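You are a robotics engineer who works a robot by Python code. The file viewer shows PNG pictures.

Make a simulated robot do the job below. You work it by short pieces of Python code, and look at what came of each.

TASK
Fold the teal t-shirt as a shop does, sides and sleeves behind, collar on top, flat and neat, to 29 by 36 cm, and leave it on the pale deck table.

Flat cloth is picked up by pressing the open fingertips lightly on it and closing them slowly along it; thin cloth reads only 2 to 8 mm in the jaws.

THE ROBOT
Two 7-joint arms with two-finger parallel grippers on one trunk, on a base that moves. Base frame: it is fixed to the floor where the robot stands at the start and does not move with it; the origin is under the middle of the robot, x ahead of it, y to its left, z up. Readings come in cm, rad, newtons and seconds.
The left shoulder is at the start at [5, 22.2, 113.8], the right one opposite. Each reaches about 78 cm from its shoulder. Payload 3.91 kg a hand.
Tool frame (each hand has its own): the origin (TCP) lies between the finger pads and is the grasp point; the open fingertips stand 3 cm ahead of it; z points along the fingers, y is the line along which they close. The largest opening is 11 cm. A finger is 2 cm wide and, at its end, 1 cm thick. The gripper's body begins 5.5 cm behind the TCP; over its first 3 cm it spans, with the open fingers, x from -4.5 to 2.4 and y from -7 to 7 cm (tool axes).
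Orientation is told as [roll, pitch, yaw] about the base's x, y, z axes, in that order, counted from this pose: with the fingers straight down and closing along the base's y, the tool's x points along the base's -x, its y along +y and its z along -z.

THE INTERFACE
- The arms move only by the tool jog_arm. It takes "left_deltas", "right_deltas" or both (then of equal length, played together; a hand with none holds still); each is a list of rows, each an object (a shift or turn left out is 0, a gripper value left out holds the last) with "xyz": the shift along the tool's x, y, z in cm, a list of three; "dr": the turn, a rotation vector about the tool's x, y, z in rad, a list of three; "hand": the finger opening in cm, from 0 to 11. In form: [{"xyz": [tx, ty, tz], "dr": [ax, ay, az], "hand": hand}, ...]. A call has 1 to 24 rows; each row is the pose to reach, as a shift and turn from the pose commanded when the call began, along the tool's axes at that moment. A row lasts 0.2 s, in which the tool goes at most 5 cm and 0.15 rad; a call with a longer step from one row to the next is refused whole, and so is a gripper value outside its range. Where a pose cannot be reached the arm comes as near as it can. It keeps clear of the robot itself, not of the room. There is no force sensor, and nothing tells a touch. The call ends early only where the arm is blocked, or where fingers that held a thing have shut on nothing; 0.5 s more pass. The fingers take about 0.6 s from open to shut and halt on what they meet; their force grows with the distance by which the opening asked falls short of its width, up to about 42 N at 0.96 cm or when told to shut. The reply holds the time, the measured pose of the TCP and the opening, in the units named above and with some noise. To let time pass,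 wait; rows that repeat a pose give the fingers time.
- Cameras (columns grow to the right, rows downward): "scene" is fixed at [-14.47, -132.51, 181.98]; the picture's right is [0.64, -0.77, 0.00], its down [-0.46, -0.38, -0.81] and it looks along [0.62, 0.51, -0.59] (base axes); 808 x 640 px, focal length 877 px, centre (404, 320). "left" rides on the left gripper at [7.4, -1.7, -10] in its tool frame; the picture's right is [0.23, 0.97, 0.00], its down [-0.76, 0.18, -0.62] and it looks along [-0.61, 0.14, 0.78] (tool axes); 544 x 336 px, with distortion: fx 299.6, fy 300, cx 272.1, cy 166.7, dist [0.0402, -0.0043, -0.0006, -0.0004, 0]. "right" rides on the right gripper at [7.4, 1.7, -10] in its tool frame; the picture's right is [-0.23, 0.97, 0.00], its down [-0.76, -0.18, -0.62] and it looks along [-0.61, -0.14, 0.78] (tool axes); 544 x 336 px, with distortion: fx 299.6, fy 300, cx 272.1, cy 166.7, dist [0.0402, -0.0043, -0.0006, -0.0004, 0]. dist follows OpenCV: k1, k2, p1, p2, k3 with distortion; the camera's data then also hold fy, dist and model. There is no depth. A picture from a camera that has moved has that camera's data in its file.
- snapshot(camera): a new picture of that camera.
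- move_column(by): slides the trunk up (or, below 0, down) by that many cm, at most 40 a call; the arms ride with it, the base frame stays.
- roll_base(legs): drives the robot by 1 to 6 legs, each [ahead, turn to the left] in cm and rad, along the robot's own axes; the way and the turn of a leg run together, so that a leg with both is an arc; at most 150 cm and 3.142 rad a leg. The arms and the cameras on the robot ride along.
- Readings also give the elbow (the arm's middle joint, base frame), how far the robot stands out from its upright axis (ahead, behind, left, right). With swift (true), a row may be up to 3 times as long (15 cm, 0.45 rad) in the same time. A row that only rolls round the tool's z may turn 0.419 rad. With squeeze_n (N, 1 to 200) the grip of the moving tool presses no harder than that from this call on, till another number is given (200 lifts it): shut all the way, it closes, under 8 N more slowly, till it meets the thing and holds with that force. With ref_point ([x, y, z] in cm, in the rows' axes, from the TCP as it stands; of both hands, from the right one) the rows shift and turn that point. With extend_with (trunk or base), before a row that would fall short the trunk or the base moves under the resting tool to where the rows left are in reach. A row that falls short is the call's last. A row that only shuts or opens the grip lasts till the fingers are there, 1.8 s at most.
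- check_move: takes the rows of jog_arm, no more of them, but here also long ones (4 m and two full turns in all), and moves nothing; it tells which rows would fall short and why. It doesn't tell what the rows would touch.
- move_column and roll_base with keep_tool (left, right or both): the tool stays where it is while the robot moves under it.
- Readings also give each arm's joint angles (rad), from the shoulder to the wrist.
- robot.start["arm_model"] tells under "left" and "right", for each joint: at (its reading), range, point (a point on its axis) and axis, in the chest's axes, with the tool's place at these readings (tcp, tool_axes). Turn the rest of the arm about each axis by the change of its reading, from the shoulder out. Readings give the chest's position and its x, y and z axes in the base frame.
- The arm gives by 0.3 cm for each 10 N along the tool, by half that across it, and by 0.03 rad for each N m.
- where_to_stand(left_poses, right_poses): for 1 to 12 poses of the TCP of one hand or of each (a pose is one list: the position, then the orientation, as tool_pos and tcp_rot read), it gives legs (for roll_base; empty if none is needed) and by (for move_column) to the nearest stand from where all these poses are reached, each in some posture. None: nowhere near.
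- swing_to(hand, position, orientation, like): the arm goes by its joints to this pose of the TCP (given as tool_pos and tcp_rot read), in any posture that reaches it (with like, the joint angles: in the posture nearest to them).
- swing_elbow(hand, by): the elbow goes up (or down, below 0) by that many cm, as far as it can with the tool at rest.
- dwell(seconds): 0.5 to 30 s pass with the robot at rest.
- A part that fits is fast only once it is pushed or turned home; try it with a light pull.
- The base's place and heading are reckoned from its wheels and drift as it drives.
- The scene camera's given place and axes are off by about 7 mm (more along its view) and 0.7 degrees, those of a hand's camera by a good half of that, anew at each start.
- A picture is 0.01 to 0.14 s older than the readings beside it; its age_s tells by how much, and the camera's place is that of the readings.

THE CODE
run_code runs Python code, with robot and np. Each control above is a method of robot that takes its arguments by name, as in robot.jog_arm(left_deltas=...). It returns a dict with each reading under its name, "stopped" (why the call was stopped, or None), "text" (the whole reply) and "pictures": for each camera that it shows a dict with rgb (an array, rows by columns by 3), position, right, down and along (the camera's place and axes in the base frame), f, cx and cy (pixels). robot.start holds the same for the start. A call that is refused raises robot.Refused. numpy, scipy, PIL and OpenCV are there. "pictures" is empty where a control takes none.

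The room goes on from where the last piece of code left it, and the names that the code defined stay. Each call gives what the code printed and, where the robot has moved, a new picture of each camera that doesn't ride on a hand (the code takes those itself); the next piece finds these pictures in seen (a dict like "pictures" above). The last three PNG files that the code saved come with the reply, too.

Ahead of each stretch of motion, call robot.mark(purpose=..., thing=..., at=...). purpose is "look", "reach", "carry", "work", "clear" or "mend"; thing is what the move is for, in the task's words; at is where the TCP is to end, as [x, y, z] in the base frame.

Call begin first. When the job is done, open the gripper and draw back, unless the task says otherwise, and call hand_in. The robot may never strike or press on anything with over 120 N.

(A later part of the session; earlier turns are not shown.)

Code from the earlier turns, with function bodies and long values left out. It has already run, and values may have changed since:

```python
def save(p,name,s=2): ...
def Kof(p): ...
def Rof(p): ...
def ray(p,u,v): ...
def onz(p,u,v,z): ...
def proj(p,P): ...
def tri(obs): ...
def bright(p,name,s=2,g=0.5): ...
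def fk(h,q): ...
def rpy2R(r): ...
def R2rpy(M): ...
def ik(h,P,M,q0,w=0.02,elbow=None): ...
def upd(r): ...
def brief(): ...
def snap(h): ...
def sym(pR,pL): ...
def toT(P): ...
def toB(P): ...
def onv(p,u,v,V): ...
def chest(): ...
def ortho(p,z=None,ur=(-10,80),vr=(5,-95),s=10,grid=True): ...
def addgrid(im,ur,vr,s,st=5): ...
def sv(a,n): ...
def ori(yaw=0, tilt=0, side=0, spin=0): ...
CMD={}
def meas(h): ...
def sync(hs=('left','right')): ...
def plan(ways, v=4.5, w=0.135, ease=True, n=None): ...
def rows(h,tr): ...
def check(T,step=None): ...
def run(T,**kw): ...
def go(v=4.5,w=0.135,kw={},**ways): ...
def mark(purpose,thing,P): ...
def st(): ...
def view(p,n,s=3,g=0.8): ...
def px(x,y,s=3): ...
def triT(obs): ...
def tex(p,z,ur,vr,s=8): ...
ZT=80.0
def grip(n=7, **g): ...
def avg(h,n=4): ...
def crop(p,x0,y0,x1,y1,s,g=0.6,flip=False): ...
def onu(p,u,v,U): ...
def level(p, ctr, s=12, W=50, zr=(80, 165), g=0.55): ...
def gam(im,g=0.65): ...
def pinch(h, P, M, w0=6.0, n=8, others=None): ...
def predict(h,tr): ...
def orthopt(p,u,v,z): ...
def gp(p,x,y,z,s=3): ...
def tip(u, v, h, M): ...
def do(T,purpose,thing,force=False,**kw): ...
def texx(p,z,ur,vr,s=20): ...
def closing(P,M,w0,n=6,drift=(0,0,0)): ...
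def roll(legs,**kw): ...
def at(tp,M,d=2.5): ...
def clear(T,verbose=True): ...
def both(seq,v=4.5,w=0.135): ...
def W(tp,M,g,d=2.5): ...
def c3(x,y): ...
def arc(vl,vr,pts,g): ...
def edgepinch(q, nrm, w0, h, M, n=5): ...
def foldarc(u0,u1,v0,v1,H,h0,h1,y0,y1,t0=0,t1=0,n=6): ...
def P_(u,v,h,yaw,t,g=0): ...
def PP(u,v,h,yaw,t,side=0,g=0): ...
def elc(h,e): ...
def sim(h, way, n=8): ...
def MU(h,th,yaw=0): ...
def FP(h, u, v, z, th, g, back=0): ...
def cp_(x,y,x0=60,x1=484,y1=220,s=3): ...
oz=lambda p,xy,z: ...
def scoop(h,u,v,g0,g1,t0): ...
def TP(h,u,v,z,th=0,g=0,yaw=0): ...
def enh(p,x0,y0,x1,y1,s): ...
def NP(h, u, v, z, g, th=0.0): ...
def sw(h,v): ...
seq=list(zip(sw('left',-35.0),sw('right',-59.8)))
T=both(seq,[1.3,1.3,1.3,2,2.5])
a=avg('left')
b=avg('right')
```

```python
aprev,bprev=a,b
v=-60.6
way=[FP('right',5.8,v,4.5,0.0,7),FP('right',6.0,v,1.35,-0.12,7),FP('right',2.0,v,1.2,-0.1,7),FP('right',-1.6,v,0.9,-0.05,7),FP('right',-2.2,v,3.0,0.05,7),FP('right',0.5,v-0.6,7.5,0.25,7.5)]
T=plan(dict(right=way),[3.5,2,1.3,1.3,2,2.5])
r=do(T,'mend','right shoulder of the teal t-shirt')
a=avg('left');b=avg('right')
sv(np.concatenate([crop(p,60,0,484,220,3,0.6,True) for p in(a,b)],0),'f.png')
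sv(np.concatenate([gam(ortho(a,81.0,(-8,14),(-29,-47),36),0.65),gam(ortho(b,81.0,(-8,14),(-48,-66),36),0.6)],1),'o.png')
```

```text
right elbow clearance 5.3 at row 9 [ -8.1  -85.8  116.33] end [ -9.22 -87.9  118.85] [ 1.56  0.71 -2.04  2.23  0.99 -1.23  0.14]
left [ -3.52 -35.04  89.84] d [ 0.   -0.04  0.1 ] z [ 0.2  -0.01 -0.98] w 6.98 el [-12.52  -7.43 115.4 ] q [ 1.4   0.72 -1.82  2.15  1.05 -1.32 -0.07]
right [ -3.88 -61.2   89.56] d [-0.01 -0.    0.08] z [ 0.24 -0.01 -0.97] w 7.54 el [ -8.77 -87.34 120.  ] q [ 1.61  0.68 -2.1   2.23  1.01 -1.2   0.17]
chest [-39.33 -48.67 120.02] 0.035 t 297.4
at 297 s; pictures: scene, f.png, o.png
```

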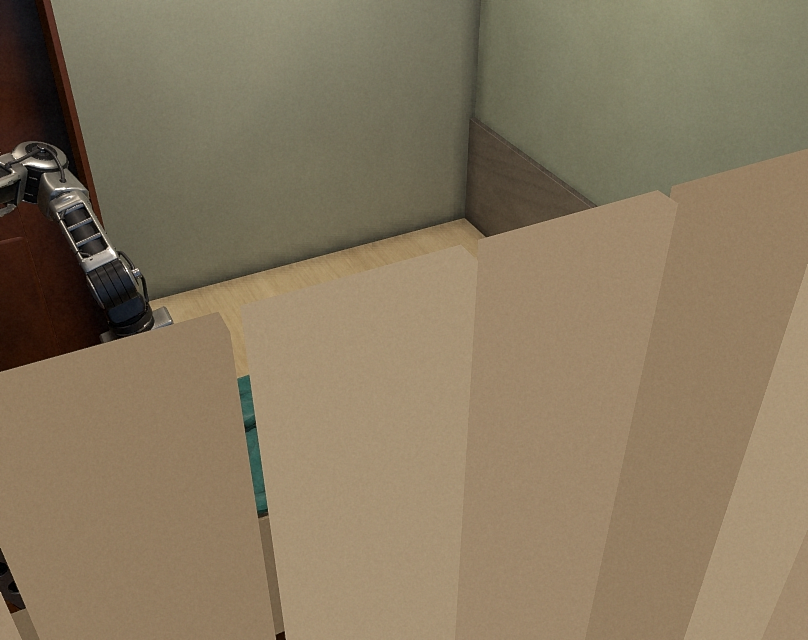

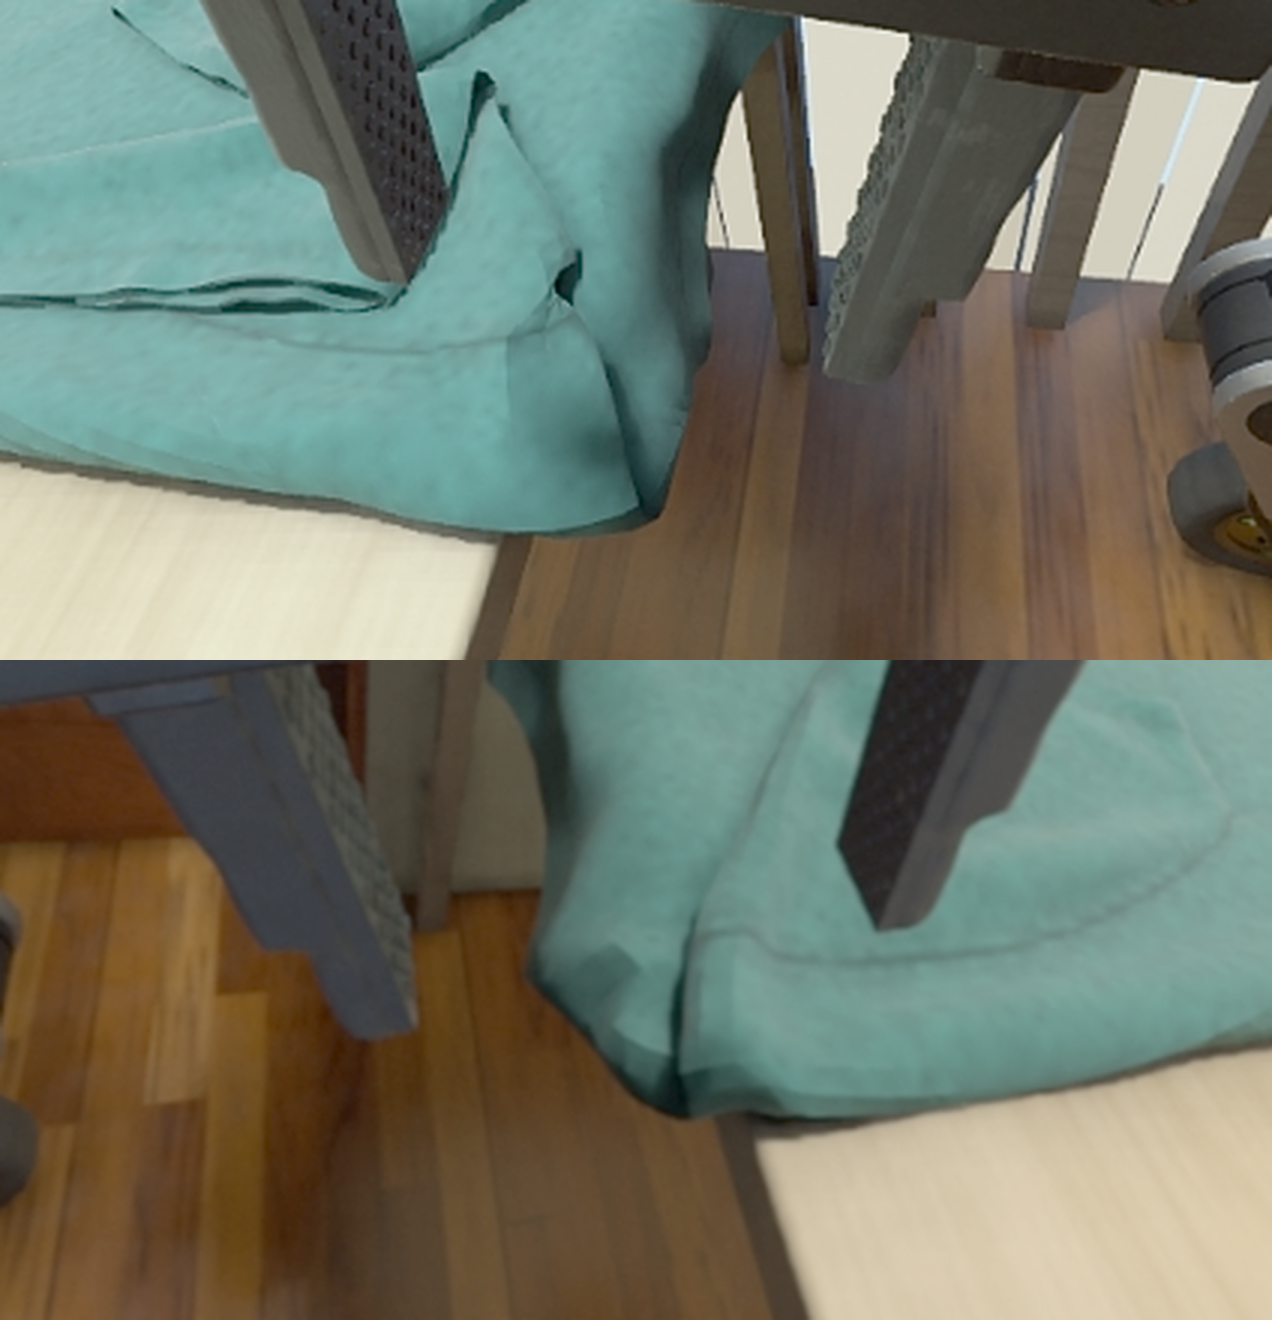

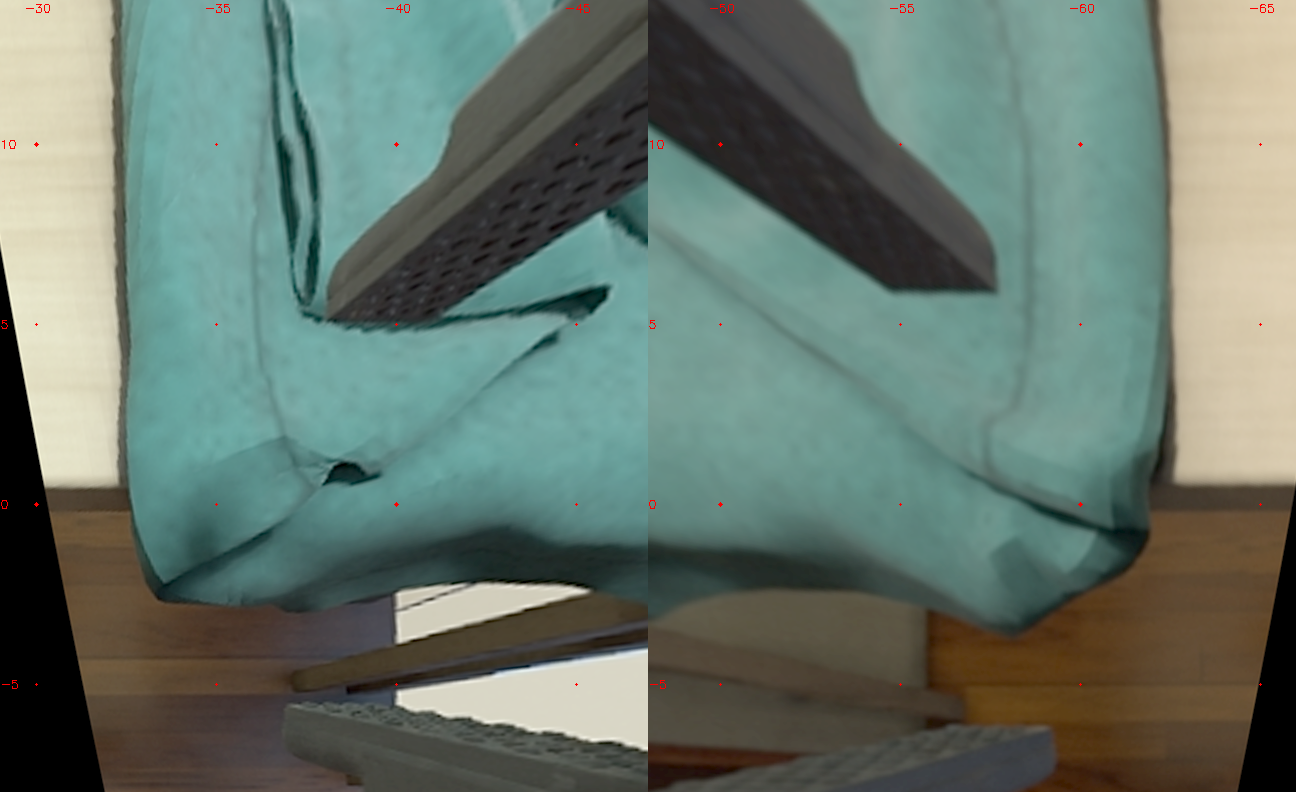

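```python
def NQ(h,u,v,z,th,g,back=0):
    # pose from the inner corner of the near fingertip
    M=MU(h,th); ec=np.array([np.cos(th),0,np.sin(th)])
    return (np.array([u,v,ZT+z])+ec*max(g,0.4)/2-(3+back)*M[:,2],M,g)
def sc2(h,v,z0):
    return [NQ(h,-3.0,v,z0,0.68,10,5),NQ(h,-2.4,v,z0,0.68,10),NQ(h,-0.5,v,z0,0.68,10)]
vl,vr=-34.6,-60.0
seq=list(zip(sc2('left',vl,-4.8),sc2('right',vr,-4.3)))
T=both(seq,[3,2,1.3])
print(check(T)); clear(T)
```

```text
every row is in reach
left elbow clearance 4.8 at row 0 [-12.65  -7.33 114.93] end [-13.33  -9.22 108.9 ] [ 1.14  0.64 -2.    1.97  0.19 -1.2   0.25]
right elbow clearance 1.5 at row 6 [ -7.89 -83.61 112.01] end [ -7.62 -83.43 112.59] [ 1.33  0.53 -2.23  2.    0.26 -1.24  0.51]
at 297 s; pictures: scene
```

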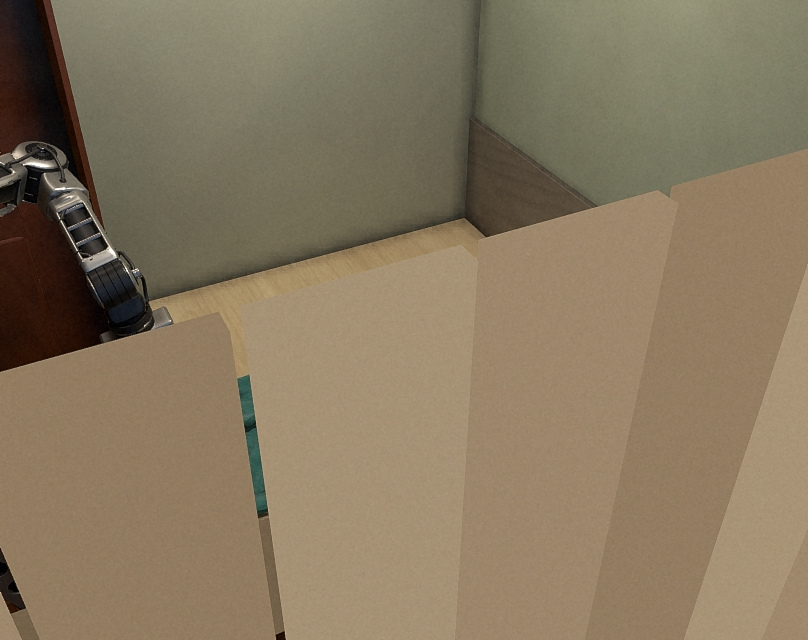

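```python
T=both(seq[:2],[3,2])
r=do(T,'mend','shoulders of the teal t-shirt')
a2=avg('left');b2=avg('right')
sv(np.concatenate([crop(p,60,0,484,220,3,0.6,True) for p in(a2,b2)],0),'f.png')
```

```text
left elbow clearance 4.8 at row 0 [-12.67  -7.33 114.9 ] end [-13.8   -8.89 108.5 ] [ 1.12  0.65 -2.01  2.02  0.15 -1.25  0.28]
right elbow clearance 1.6 at row 7 [ -7.83 -83.52 112.07] end [ -7.83 -83.52 112.07] [ 1.31  0.53 -2.24  2.05  0.23 -1.3   0.54]
left [ -0.35 -34.65  80.76] d [ 0.05 -0.05  0.08] z [ 0.63 -0.   -0.78] w 9.99 el [-13.43  -9.06 108.9 ] q [ 1.15  0.65 -2.04  2.02  0.16 -1.24  0.3 ]
right [ -0.47 -60.01  81.26] d [-0.07 -0.01  0.08] z [ 0.62 -0.01 -0.78] w 10.04 el [ -8.25 -83.91 111.5 ] q [ 1.29  0.55 -2.21  2.05  0.23 -1.31  0.51]
chest [-39.34 -48.67 119.97] 0.035 t 299.5
at 299 s; pictures: scene, f.png
```

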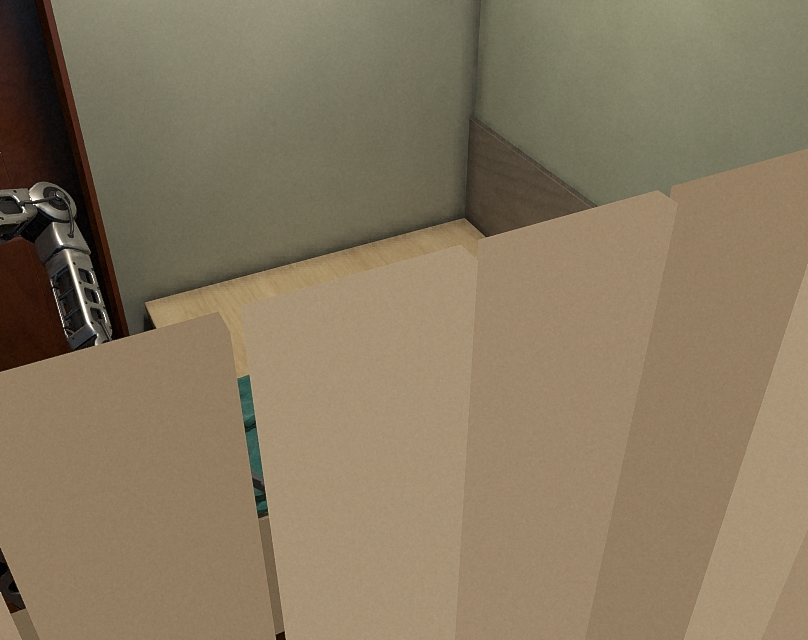

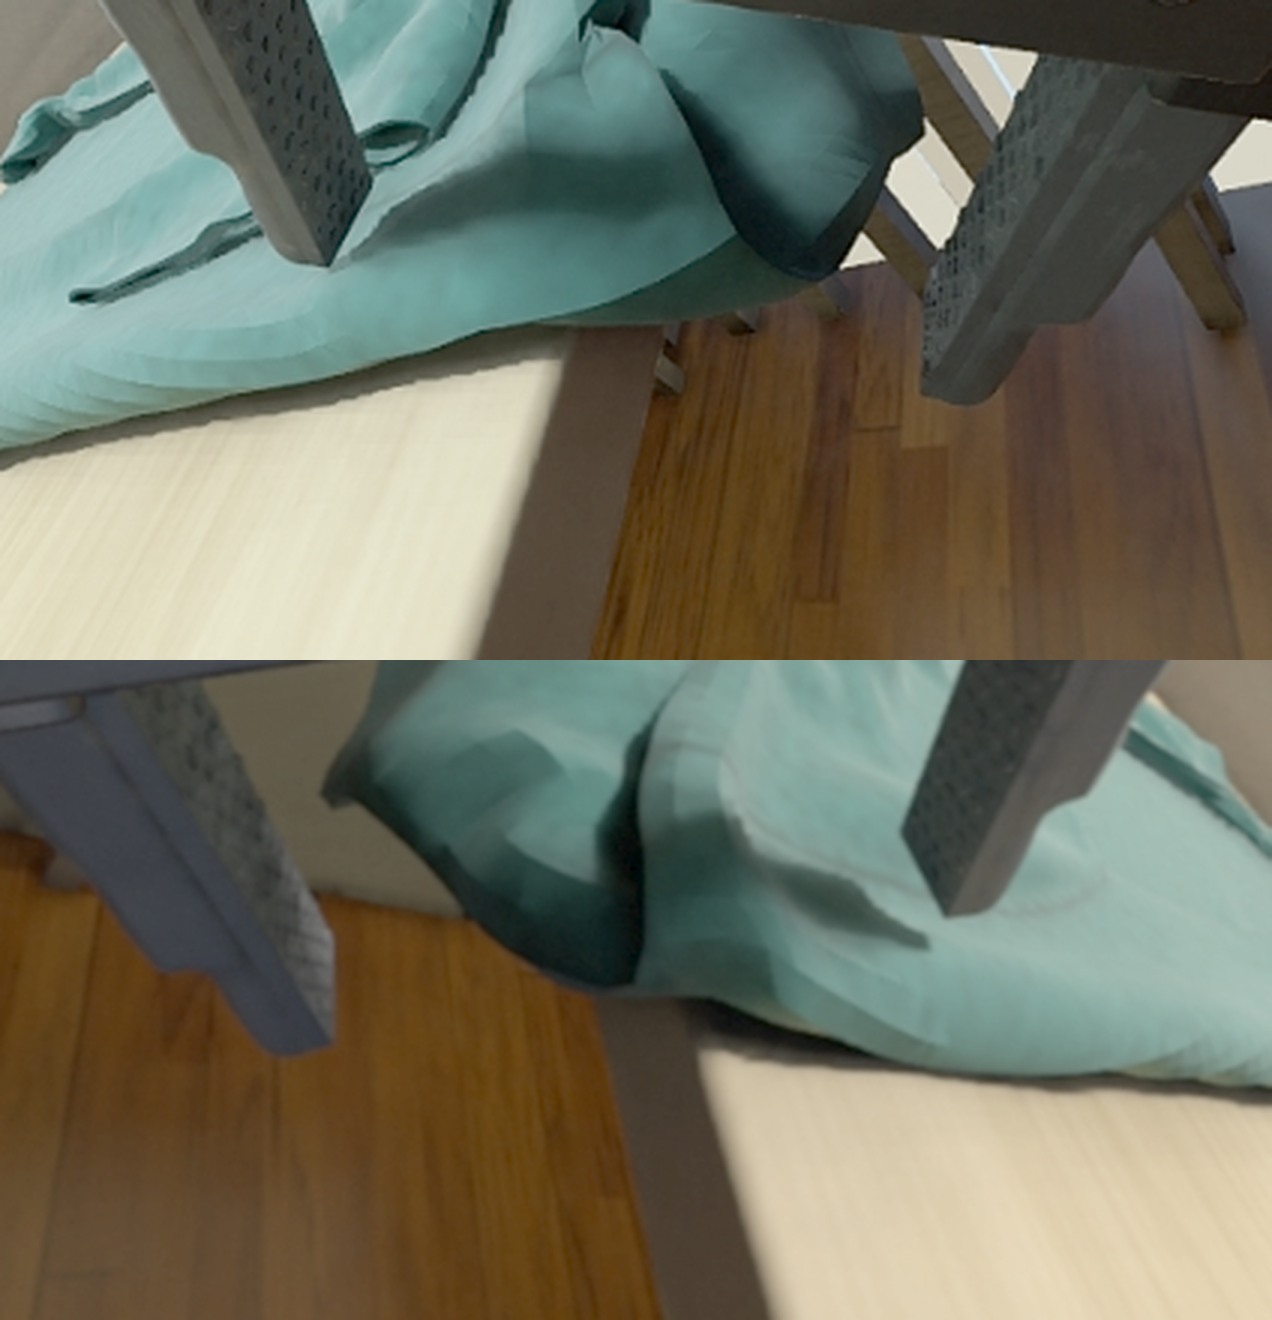

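```python
def tr2(p,xy,q,xy2):
    o1,r1=ray(p,*cp_(*xy)); o2,r2=ray(q,*cp_(*xy2)); r1=r1/np.linalg.norm(r1); r2=r2/np.linalg.norm(r2)
    t=np.linalg.lstsq(np.c_[r1,-r2],o2-o1,rcond=None)[0]; P1=o1+t[0]*r1; P2=o2+t[1]*r2
    return toT((P1+P2)/2)-[0,0,80],round(float(np.linalg.norm(P1-P2)),2)
print('L flap corner',tr2(a,(640,510),a2,(738,232)))
print('L low',tr2(a,(658,518),a2,(820,276)))
print('L neck',tr2(a,(708,350),a2,(921,128)))
print('L seam',tr2(a,(688,410),a2,(870,165)))
print('L sh tip',tr2(a,(560,298),a2,(592,30)))
print('R corner',tr2(b,(688,1113-660),b2,(635,987-660)))
print('R neck',tr2(b,(528,975-660),b2,(325,795-660)))
print('R sh tip',tr2(b,(697,935-660),b2,(648,748-660)))
for v in(-33.6,-34.6,-35.6):
    for xy in[(820,276),(845,240),(880,170)]:
        o,r_=ray(a2,*cp_(*xy)); o_=toT(o); d=toT(o+r_)-o_; print(v,xy,o_+d*(v-o_[1])/d[1]-[0,0,80])
for v in(-61,-60,-59):
    for xy in[(600,335),(520,300),(440,200)]:
        o,r_=ray(b2,*cp_(*xy)); o_=toT(o); d=toT(o+r_)-o_; print(v,xy,o_+d*(v-o_[1])/d[1]-[0,0,80])
```

```text
L flap corner (array([ -2.01, -33.7 ,   0.21]), 0.06)
L low (array([ -1.97, -34.23,  -1.7 ]), 0.01)
L neck (array([ -1.32, -40.74,  -5.82]), 0.17)
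L seam (array([ -1.73, -37.55,  -3.22]), 0.12)
L sh tip (array([  0.86, -37.83,   1.33]), 0.28)
R corner (array([ -0.46, -61.65,   0.43]), 0.16)
R neck (array([ -2.24, -54.91,  -4.6 ]), 0.03)
R sh tip (array([  0.78, -57.36,   0.97]), 0.08)
-33.6 (820, 276) [ -2.53 -33.6   -0.87]
-33.6 (845, 240) [ -3.19 -33.6   -0.29]
-33.6 (880, 170) [ -4.15 -33.6    0.71]
-34.6 (820, 276) [ -1.66 -34.6   -2.17]
-34.6 (845, 240) [ -2.43 -34.6   -1.5 ]
-34.6 (880, 170) [ -3.54 -34.6   -0.34]
-35.6 (820, 276) [ -0.8  -35.6   -3.48]
-35.6 (845, 240) [ -1.68 -35.6   -2.71]
-35.6 (880, 170) [ -2.94 -35.6   -1.39]
-61 (600, 335) [  0.19 -61.    -0.92]
-61 (520, 300) [ -1.56 -61.    -0.43]
-61 (440, 200) [ -3.64 -61.     1.13]
-60 (600, 335) [  1.54 -60.    -2.36]
-60 (520, 300) [ -0.49 -60.    -1.79]
-60 (440, 200) [ -2.91 -60.     0.02]
-59 (600, 335) [  2.89 -59.    -3.8 ]
-59 (520, 300) [  0.57 -59.    -3.15]
-59 (440, 200) [ -2.18 -59.    -1.09]
at 299 s; pictures: none, as the robot has not moved
```

```python
wl=[NQ('left',-1.0,vl,-4.6,0.92,9),NQ('left',0.35,vl,-3.9,0.95,8),NQ('left',-0.6,vl,-1.5,0.95,6.5),NQ('left',-0.1,vl,0.4,0.72,5.3)]
wr=[NQ('right',-1.0,vr,-4.0,0.9,9),NQ('right',0.4,vr,-3.3,0.92,8),NQ('right',-0.1,vr,-1.4,0.92,6.5),NQ('right',0.5,vr,0.45,0.72,5.3)]
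T=both(list(zip(wl,wr)),[1.5,1.2,1.2,1.2])
print(check(T)); clear(T)
```

```text
every row is in reach
left elbow clearance 6.0 at row 7 [-13.45  -8.2  110.34] end [-13.45  -8.2  110.34] [ 1.2   0.68 -2.01  2.12  0.18 -1.31  0.27]
right elbow clearance -0.6 at row 2 [ -8.62 -83.07 109.27] end [ -8.13 -84.72 113.14] [ 1.35  0.58 -2.18  2.12  0.25 -1.35  0.48]
at 299 s; pictures: scene
```

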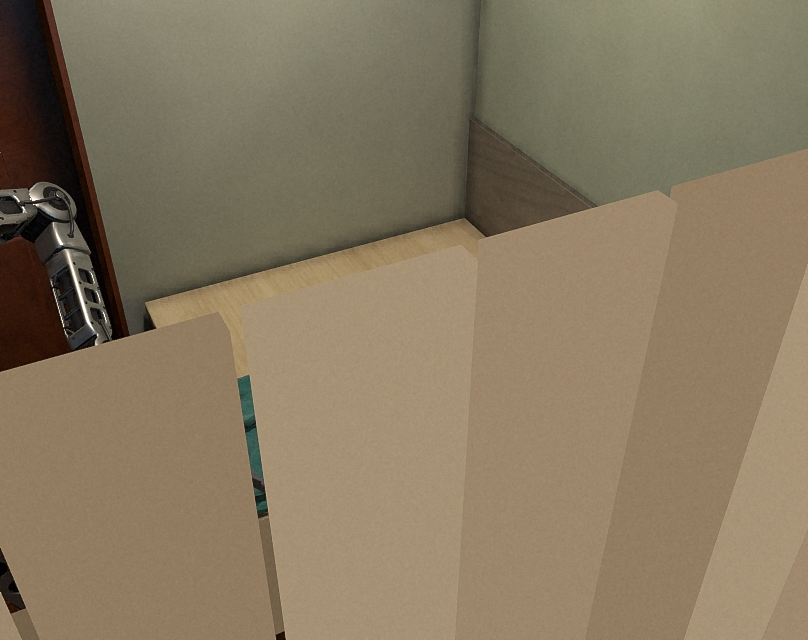

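```python
mark('mend','shoulders of the teal t-shirt',wr[2][0])
keep={h:list(CMD[h]) for h in CMD}
upd(robot.swing_elbow(hand='right',by=4)); st()
T=both(list(zip(wl,wr))[:3],[1.5,1.2,1.0])
r=do(T,'mend','shoulders of the teal t-shirt')
a3=avg('left');b3=avg('right')
sv(np.concatenate([crop(p,60,0,484,220,3,0.55,True) for p in(a3,b3)],0),'f.png')
```

```text
left [ -0.36 -34.65  80.77] d [ 0.04 -0.05  0.09] z [ 0.63 -0.   -0.78] w 9.99 el [-13.43  -9.06 108.9 ] q [ 1.15  0.64 -2.04  2.02  0.16 -1.24  0.3 ]
right [ -0.42 -60.    81.27] d [-0.02  0.    0.09] z [ 0.63 -0.   -0.78] w 10.04 el [ -5.81 -80.59 115.1 ] q [ 1.45  0.42 -2.41  2.05  0.28 -1.26  0.71]
chest [-39.34 -48.66 119.99] 0.035 t 300.3
left elbow clearance 6.8 at row 0 [-13.7   -9.1  108.33] end [-14.48  -9.01 107.13] [ 1.07  0.65 -2.09  2.08 -0.21 -1.43  0.42]
right elbow clearance 4.1 at row 2 [ -6.08 -79.46 112.41] end [ -5.95 -79.74 113.23] [ 1.38  0.39 -2.45  2.09  0.05 -1.51  0.81]
left [ -1.15 -34.66  82.92] d [ 0.   -0.06  0.03] z [ 0.81  0.   -0.58] w 6.5 el [-14.46  -9.2  107.  ] q [ 1.06  0.64 -2.09  2.08 -0.21 -1.44  0.42]
right [ -0.29 -59.89  83.25] d [0.22 0.11 0.25] z [ 0.8  -0.01 -0.6 ] w 6.44 el [ -9.2  -84.01 109.1 ] q [ 1.19  0.55 -2.21  2.09 -0.07 -1.52  0.57]
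chest [-39.35 -48.44 119.92] 0.037 t 303.0
at 303 s; pictures: scene, f.png
```

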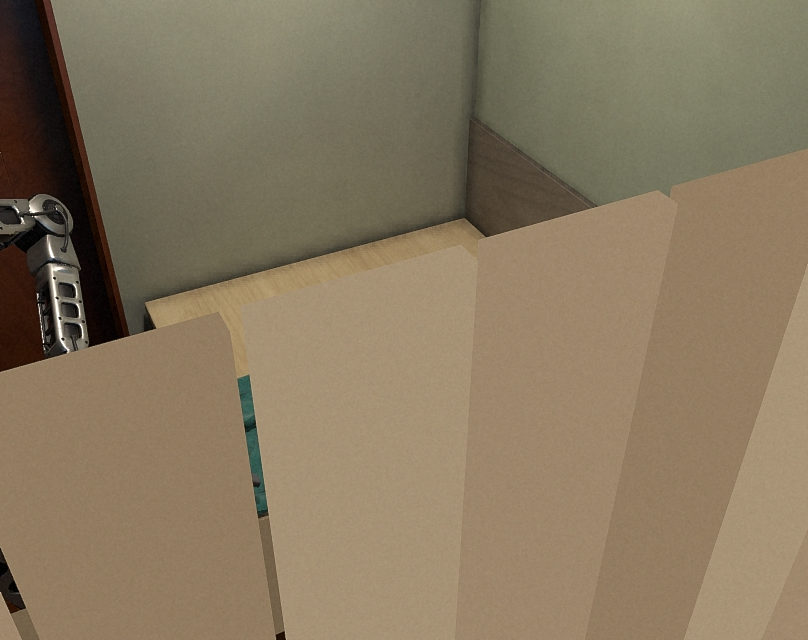

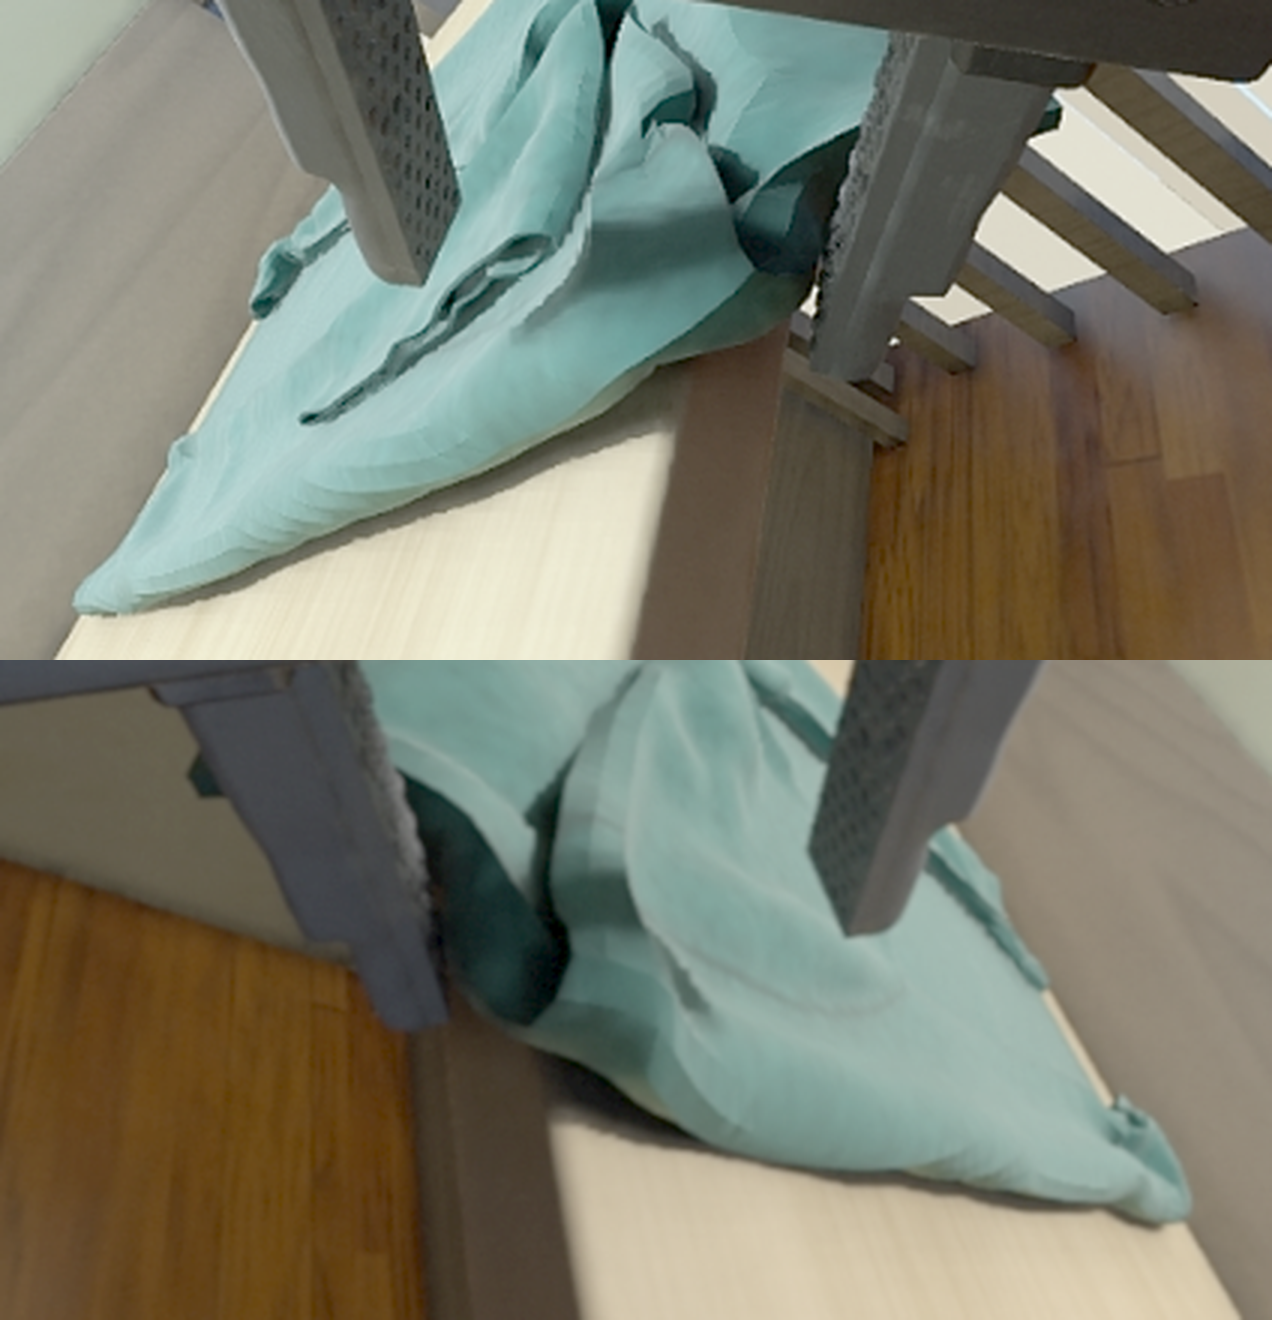

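```python
wl2=[wl[3],NQ('left',0.9,vl,0.7,0.4,4.4),NQ('left',1.5,vl,0.6,0.12,3.6)]
wr2=[wr[3],NQ('right',1.3,vr,0.7,0.4,4.6),NQ('right',1.9,vr,0.6,0.12,4.0)]
T=both(list(zip(wl2,wr2)),1.3)
r=do(T,'mend','shoulders of the teal t-shirt',force=True)
a3=avg('left');b3=avg('right')
sv(np.concatenate([crop(p,60,0,484,220,3,0.55,True) for p in(a3,b3)],0),'f.png')
```

```text
left elbow clearance 5.4 at row 4 [-12.01  -8.62 112.72] end [-10.71 -10.27 113.23] [ 1.33  0.59 -1.85  1.75  1.16 -1.17 -0.32]
right elbow clearance -0.5 at row 0 [ -9.11 -84.4  110.11] end [ -7.48 -84.26 115.67] [ 1.43  0.58 -1.98  1.77  1.21 -1.09 -0.21]
left [  2.96 -34.85  84.  ] d [ 0.03 -0.25  0.21] z [ 0.12 -0.   -0.99] w 3.38 el [-10.4  -10.63 114.1 ] q [ 1.37  0.58 -1.89  1.75  1.18 -1.15 -0.3 ]
right [  3.46 -60.04  83.94] d [-0.07 -0.04  0.12] z [ 0.12 -0.   -0.99] w 4.05 el [ -7.23 -84.21 116.  ] q [ 1.45  0.56 -2.    1.77  1.22 -1.09 -0.2 ]
chest [-39.34 -48.68 119.94] 0.035 t 305.2
at 305 s; pictures: scene, f.png
```

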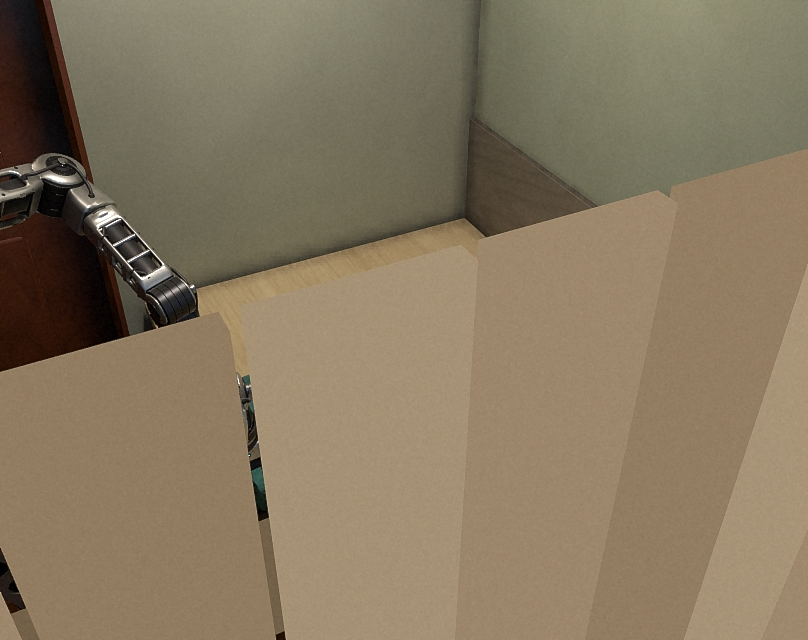

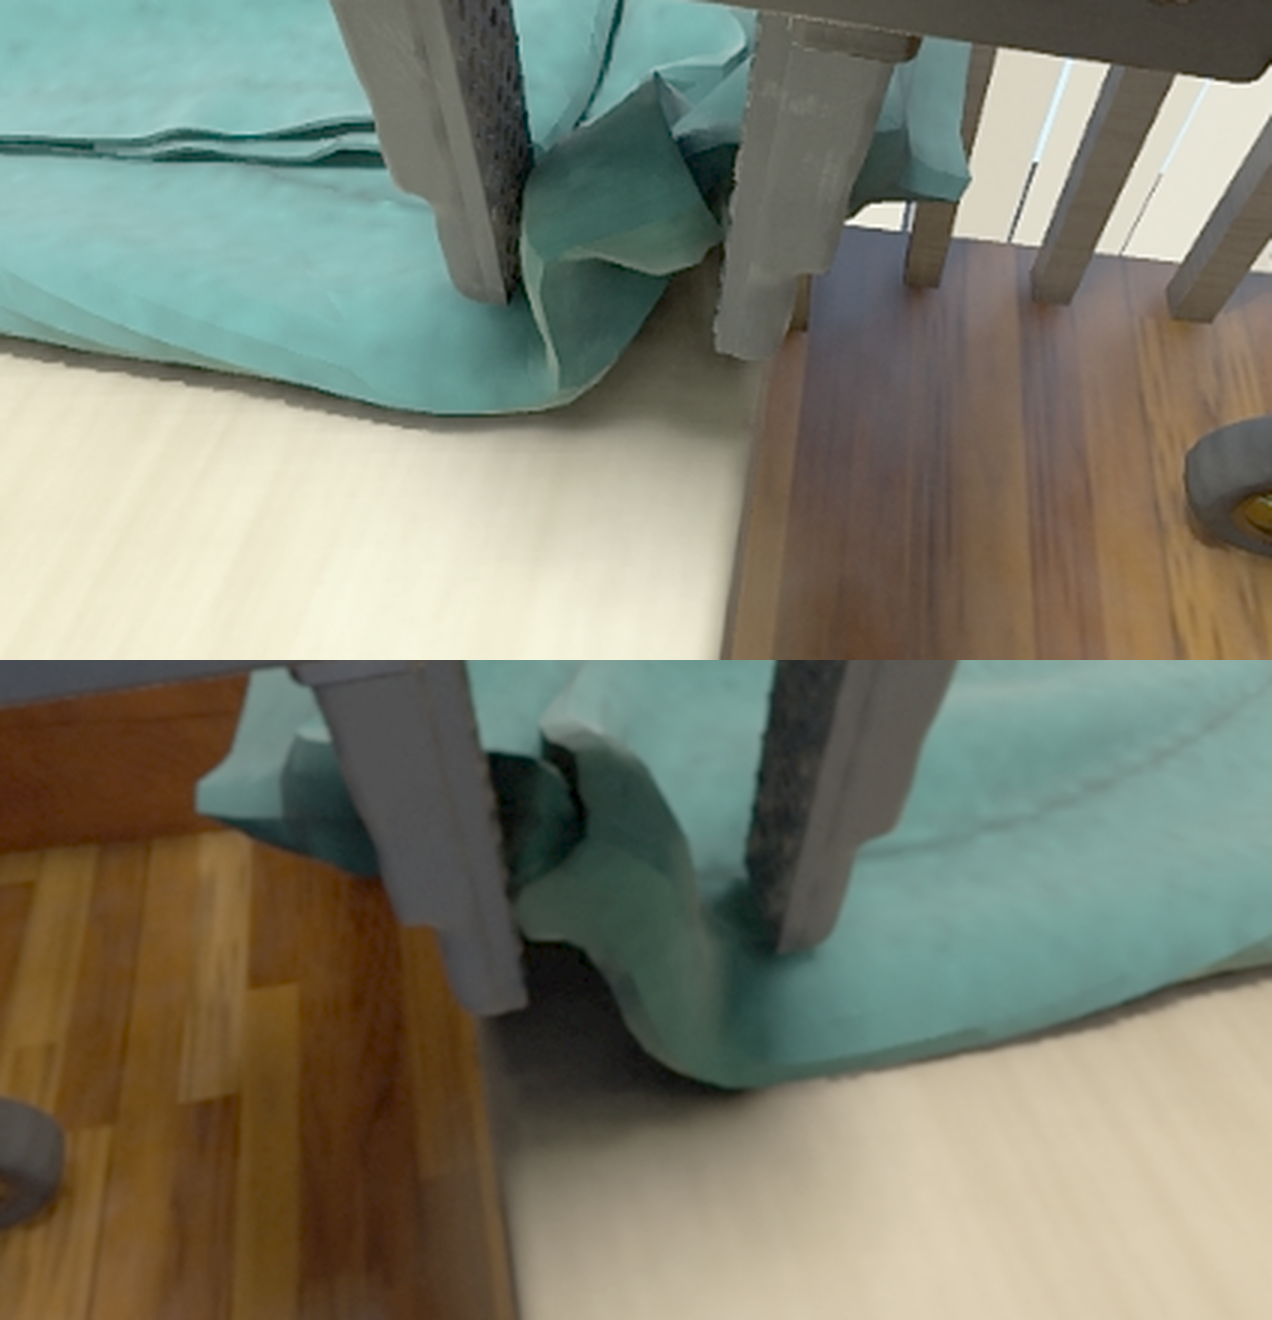

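```python
def cl2(h,v,u0,g0,u1):
    o=[]
    for k in range(1,6):
        s=k/5; g=g0*(1-s); o.append(NQ(h,u0+(u1-u0)*s,v,0.6+1.3*s,0.12-0.1*s,g))
    return o+[NQ(h,u1,v,2.0,0.02,0),NQ(h,u1,v,2.1,0.02,0)]
T=dict(left=cl2('left',vl,1.5,3.6,3.9),right=cl2('right',vr,1.9,4.0,3.7))
r=do(T,'mend','shoulders of the teal t-shirt')
a3=avg('left');b3=avg('right')
sv(np.concatenate([crop(p,60,0,484,220,3,0.55,True) for p in(a3,b3)],0),'f.png')
sv(np.concatenate([enh(a3,230,60,340,200,6),enh(b3,200,60,310,200,6)],1),'z.png')
```

```text
left elbow clearance 6.4 at row 0 [-10.36 -10.69 114.19] end [ -9.85 -11.36 114.63] [ 1.39  0.55 -1.85  1.65  1.36 -1.2  -0.45]
right elbow clearance 5.2 at row 0 [ -7.22 -84.15 116.01] end [ -7.04 -83.9  116.43] [ 1.47  0.55 -1.97  1.7   1.39 -1.13 -0.33]
left [  4.07 -34.65  85.16] d [ 0.03 -0.05  0.06] z [ 0.02 -0.   -1.  ] w 0.49 el [ -9.88 -11.28 114.6 ] q [ 1.39  0.56 -1.85  1.65  1.36 -1.2  -0.45]
right [  3.8  -60.08  85.16] d [-0.04 -0.08  0.06] z [ 0.02 -0.   -1.  ] w 0.49 el [ -7.09 -84.04 116.4 ] q [ 1.47  0.56 -1.96  1.7   1.39 -1.14 -0.33]
chest [-39.33 -48.67 119.93] 0.035 t 307.8
at 308 s; pictures: scene, f.png, z.png
```

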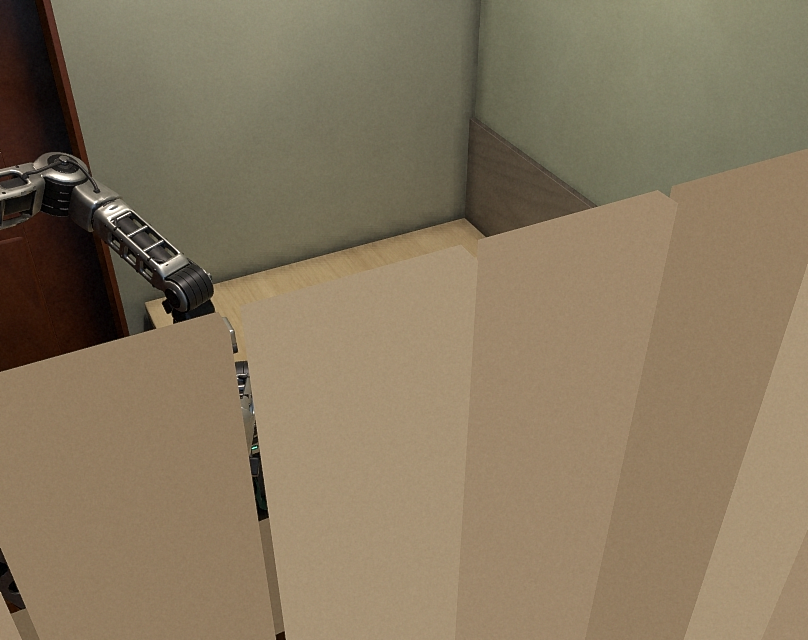

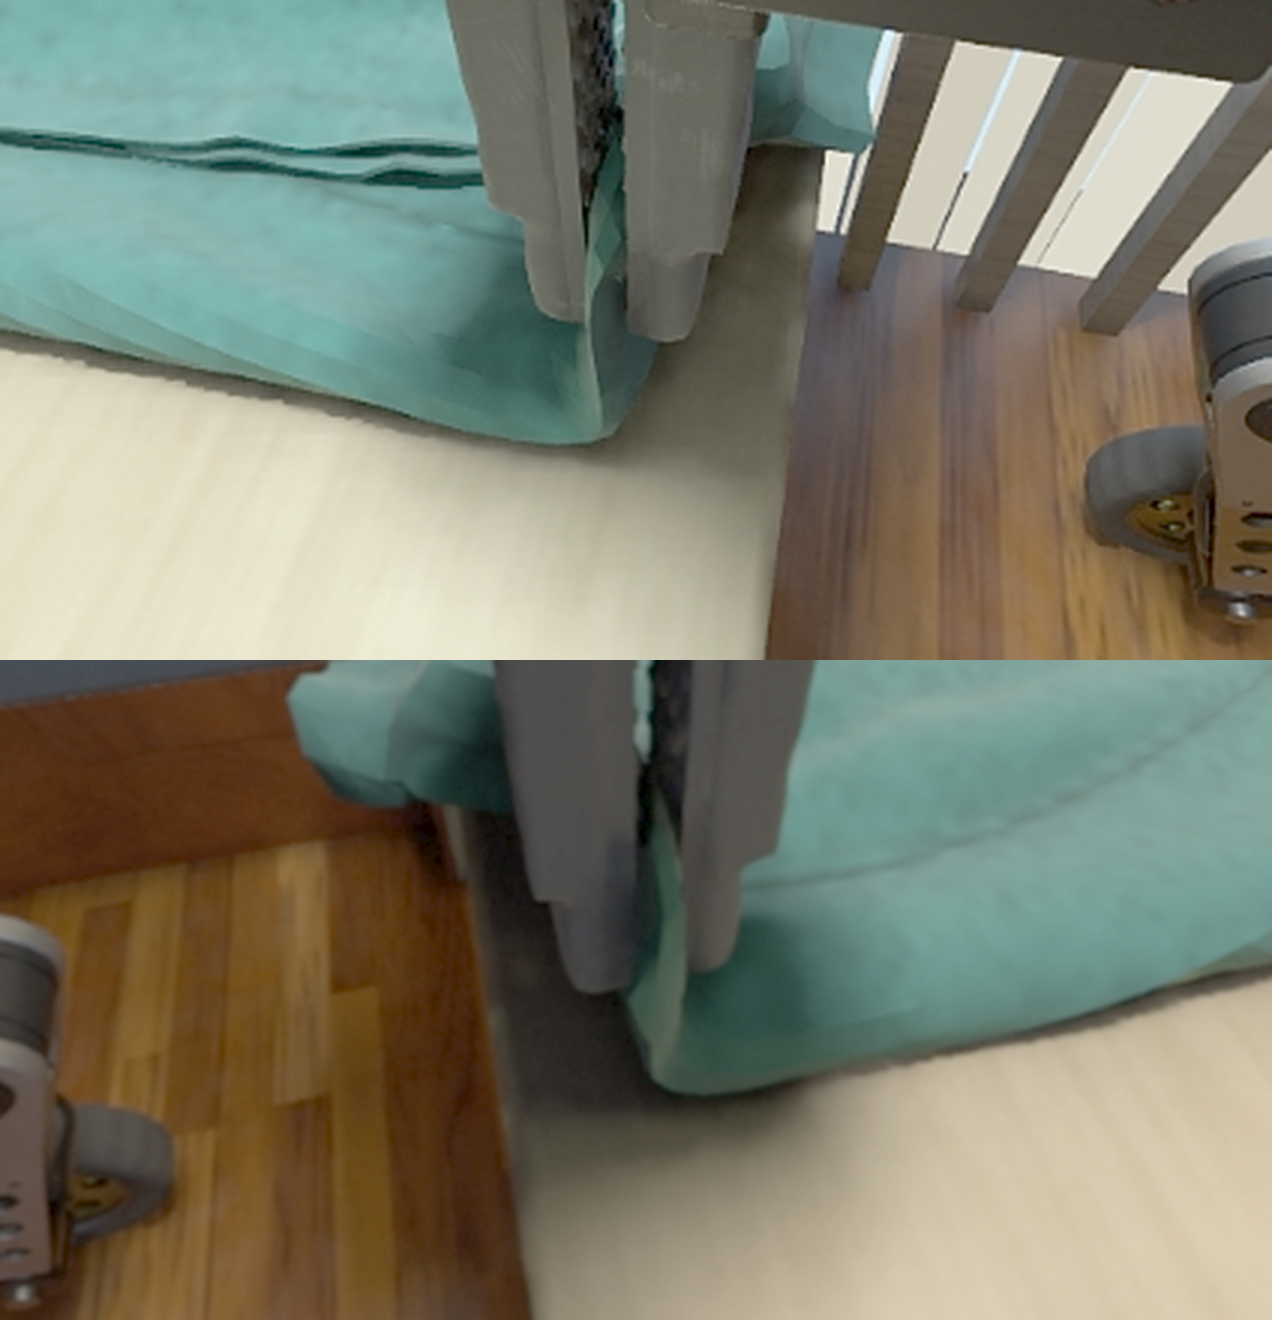

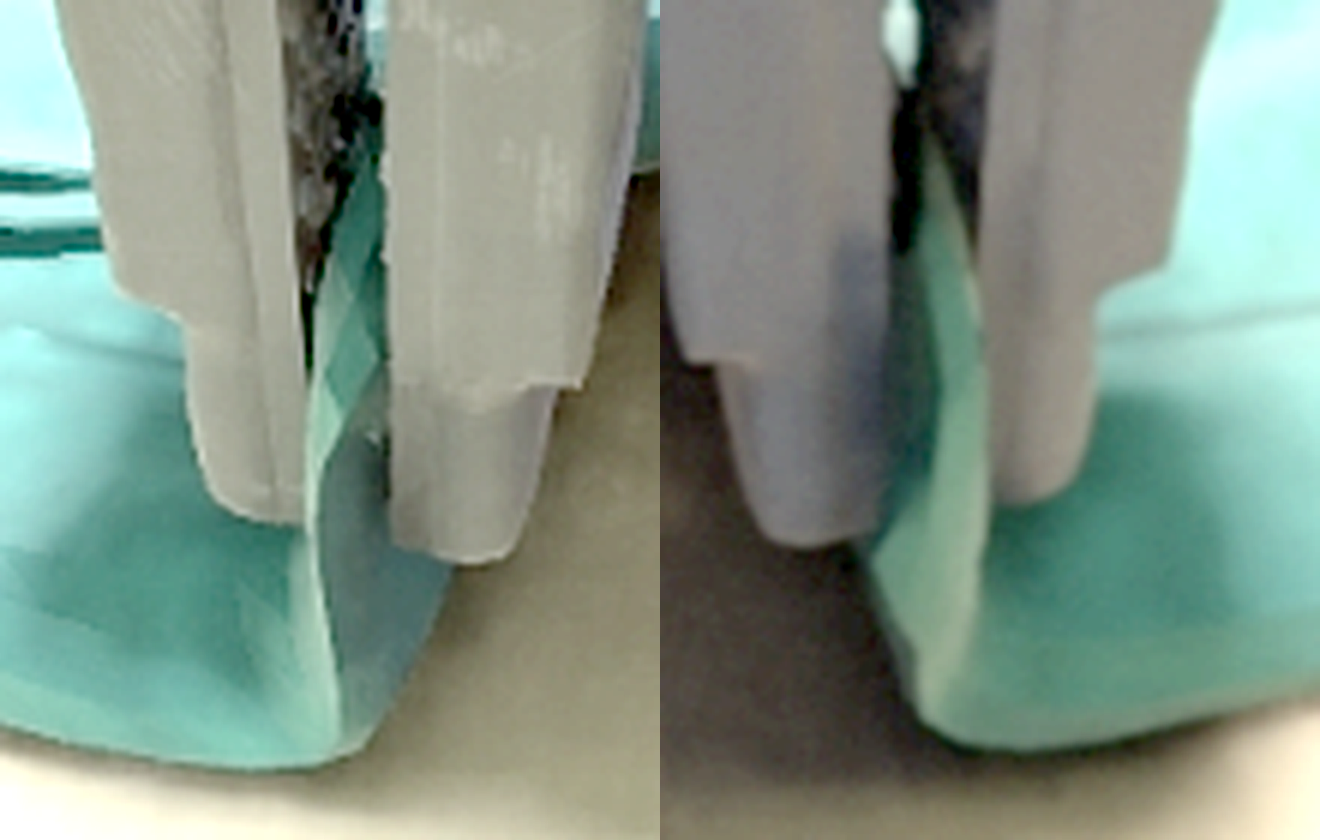

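```python
seq=[(TP('left',3.0,-34.4,8,0.02),TP('right',2.8,-59.8,8,0.02)),
     (TP('left',0.5,-34.0,18,0.05),TP('right',0.4,-59.5,18,0.05)),
     (TP('left',-2,-33.8,29,0.05),TP('right',-2,-59.3,29,0.05))]
T=both(seq,3.2)
r=do(T,'work','fold the collar end of the teal t-shirt over')
a=avg('left');b=avg('right')
sv(np.concatenate([crop(p,0,0,544,336,2,0.65,True) for p in(a,b)],0),'f.png')
sv(np.concatenate([gam(ortho(p,80.7,(-2,52),(-22,-70),14),0.7) for p in(a,b)],1),'o.png')
```

```text
left elbow clearance 4.6 at row 5 [-11.83  -7.74 121.82] end [-13.48  -7.12 127.28] [ 1.89  0.73 -1.55  2.01  1.84 -1.66 -0.31]
right elbow clearance 6.3 at row 0 [ -7.13 -84.24 117.06] end [-10.59 -87.15 129.51] [ 1.98  0.68 -1.65  2.03  1.89 -1.59 -0.2 ]
left [ -2.23 -33.71 112.01] d [-0.08  0.09  0.01] z [ 0.05 -0.01 -1.  ] w 0.49 el [-13.63  -6.95 127.1 ] q [ 1.89  0.74 -1.54  2.02  1.84 -1.66 -0.31]
right [ -2.14 -59.24 112.06] d [0.01 0.06 0.06] z [ 0.04 -0.   -1.  ] w 0.49 el [-10.55 -87.06 129.5 ] q [ 1.98  0.68 -1.64  2.02  1.89 -1.59 -0.19]
chest [-39.32 -48.68 119.89] 0.035 t 310.6
at 311 s; pictures: scene, f.png, o.png
```

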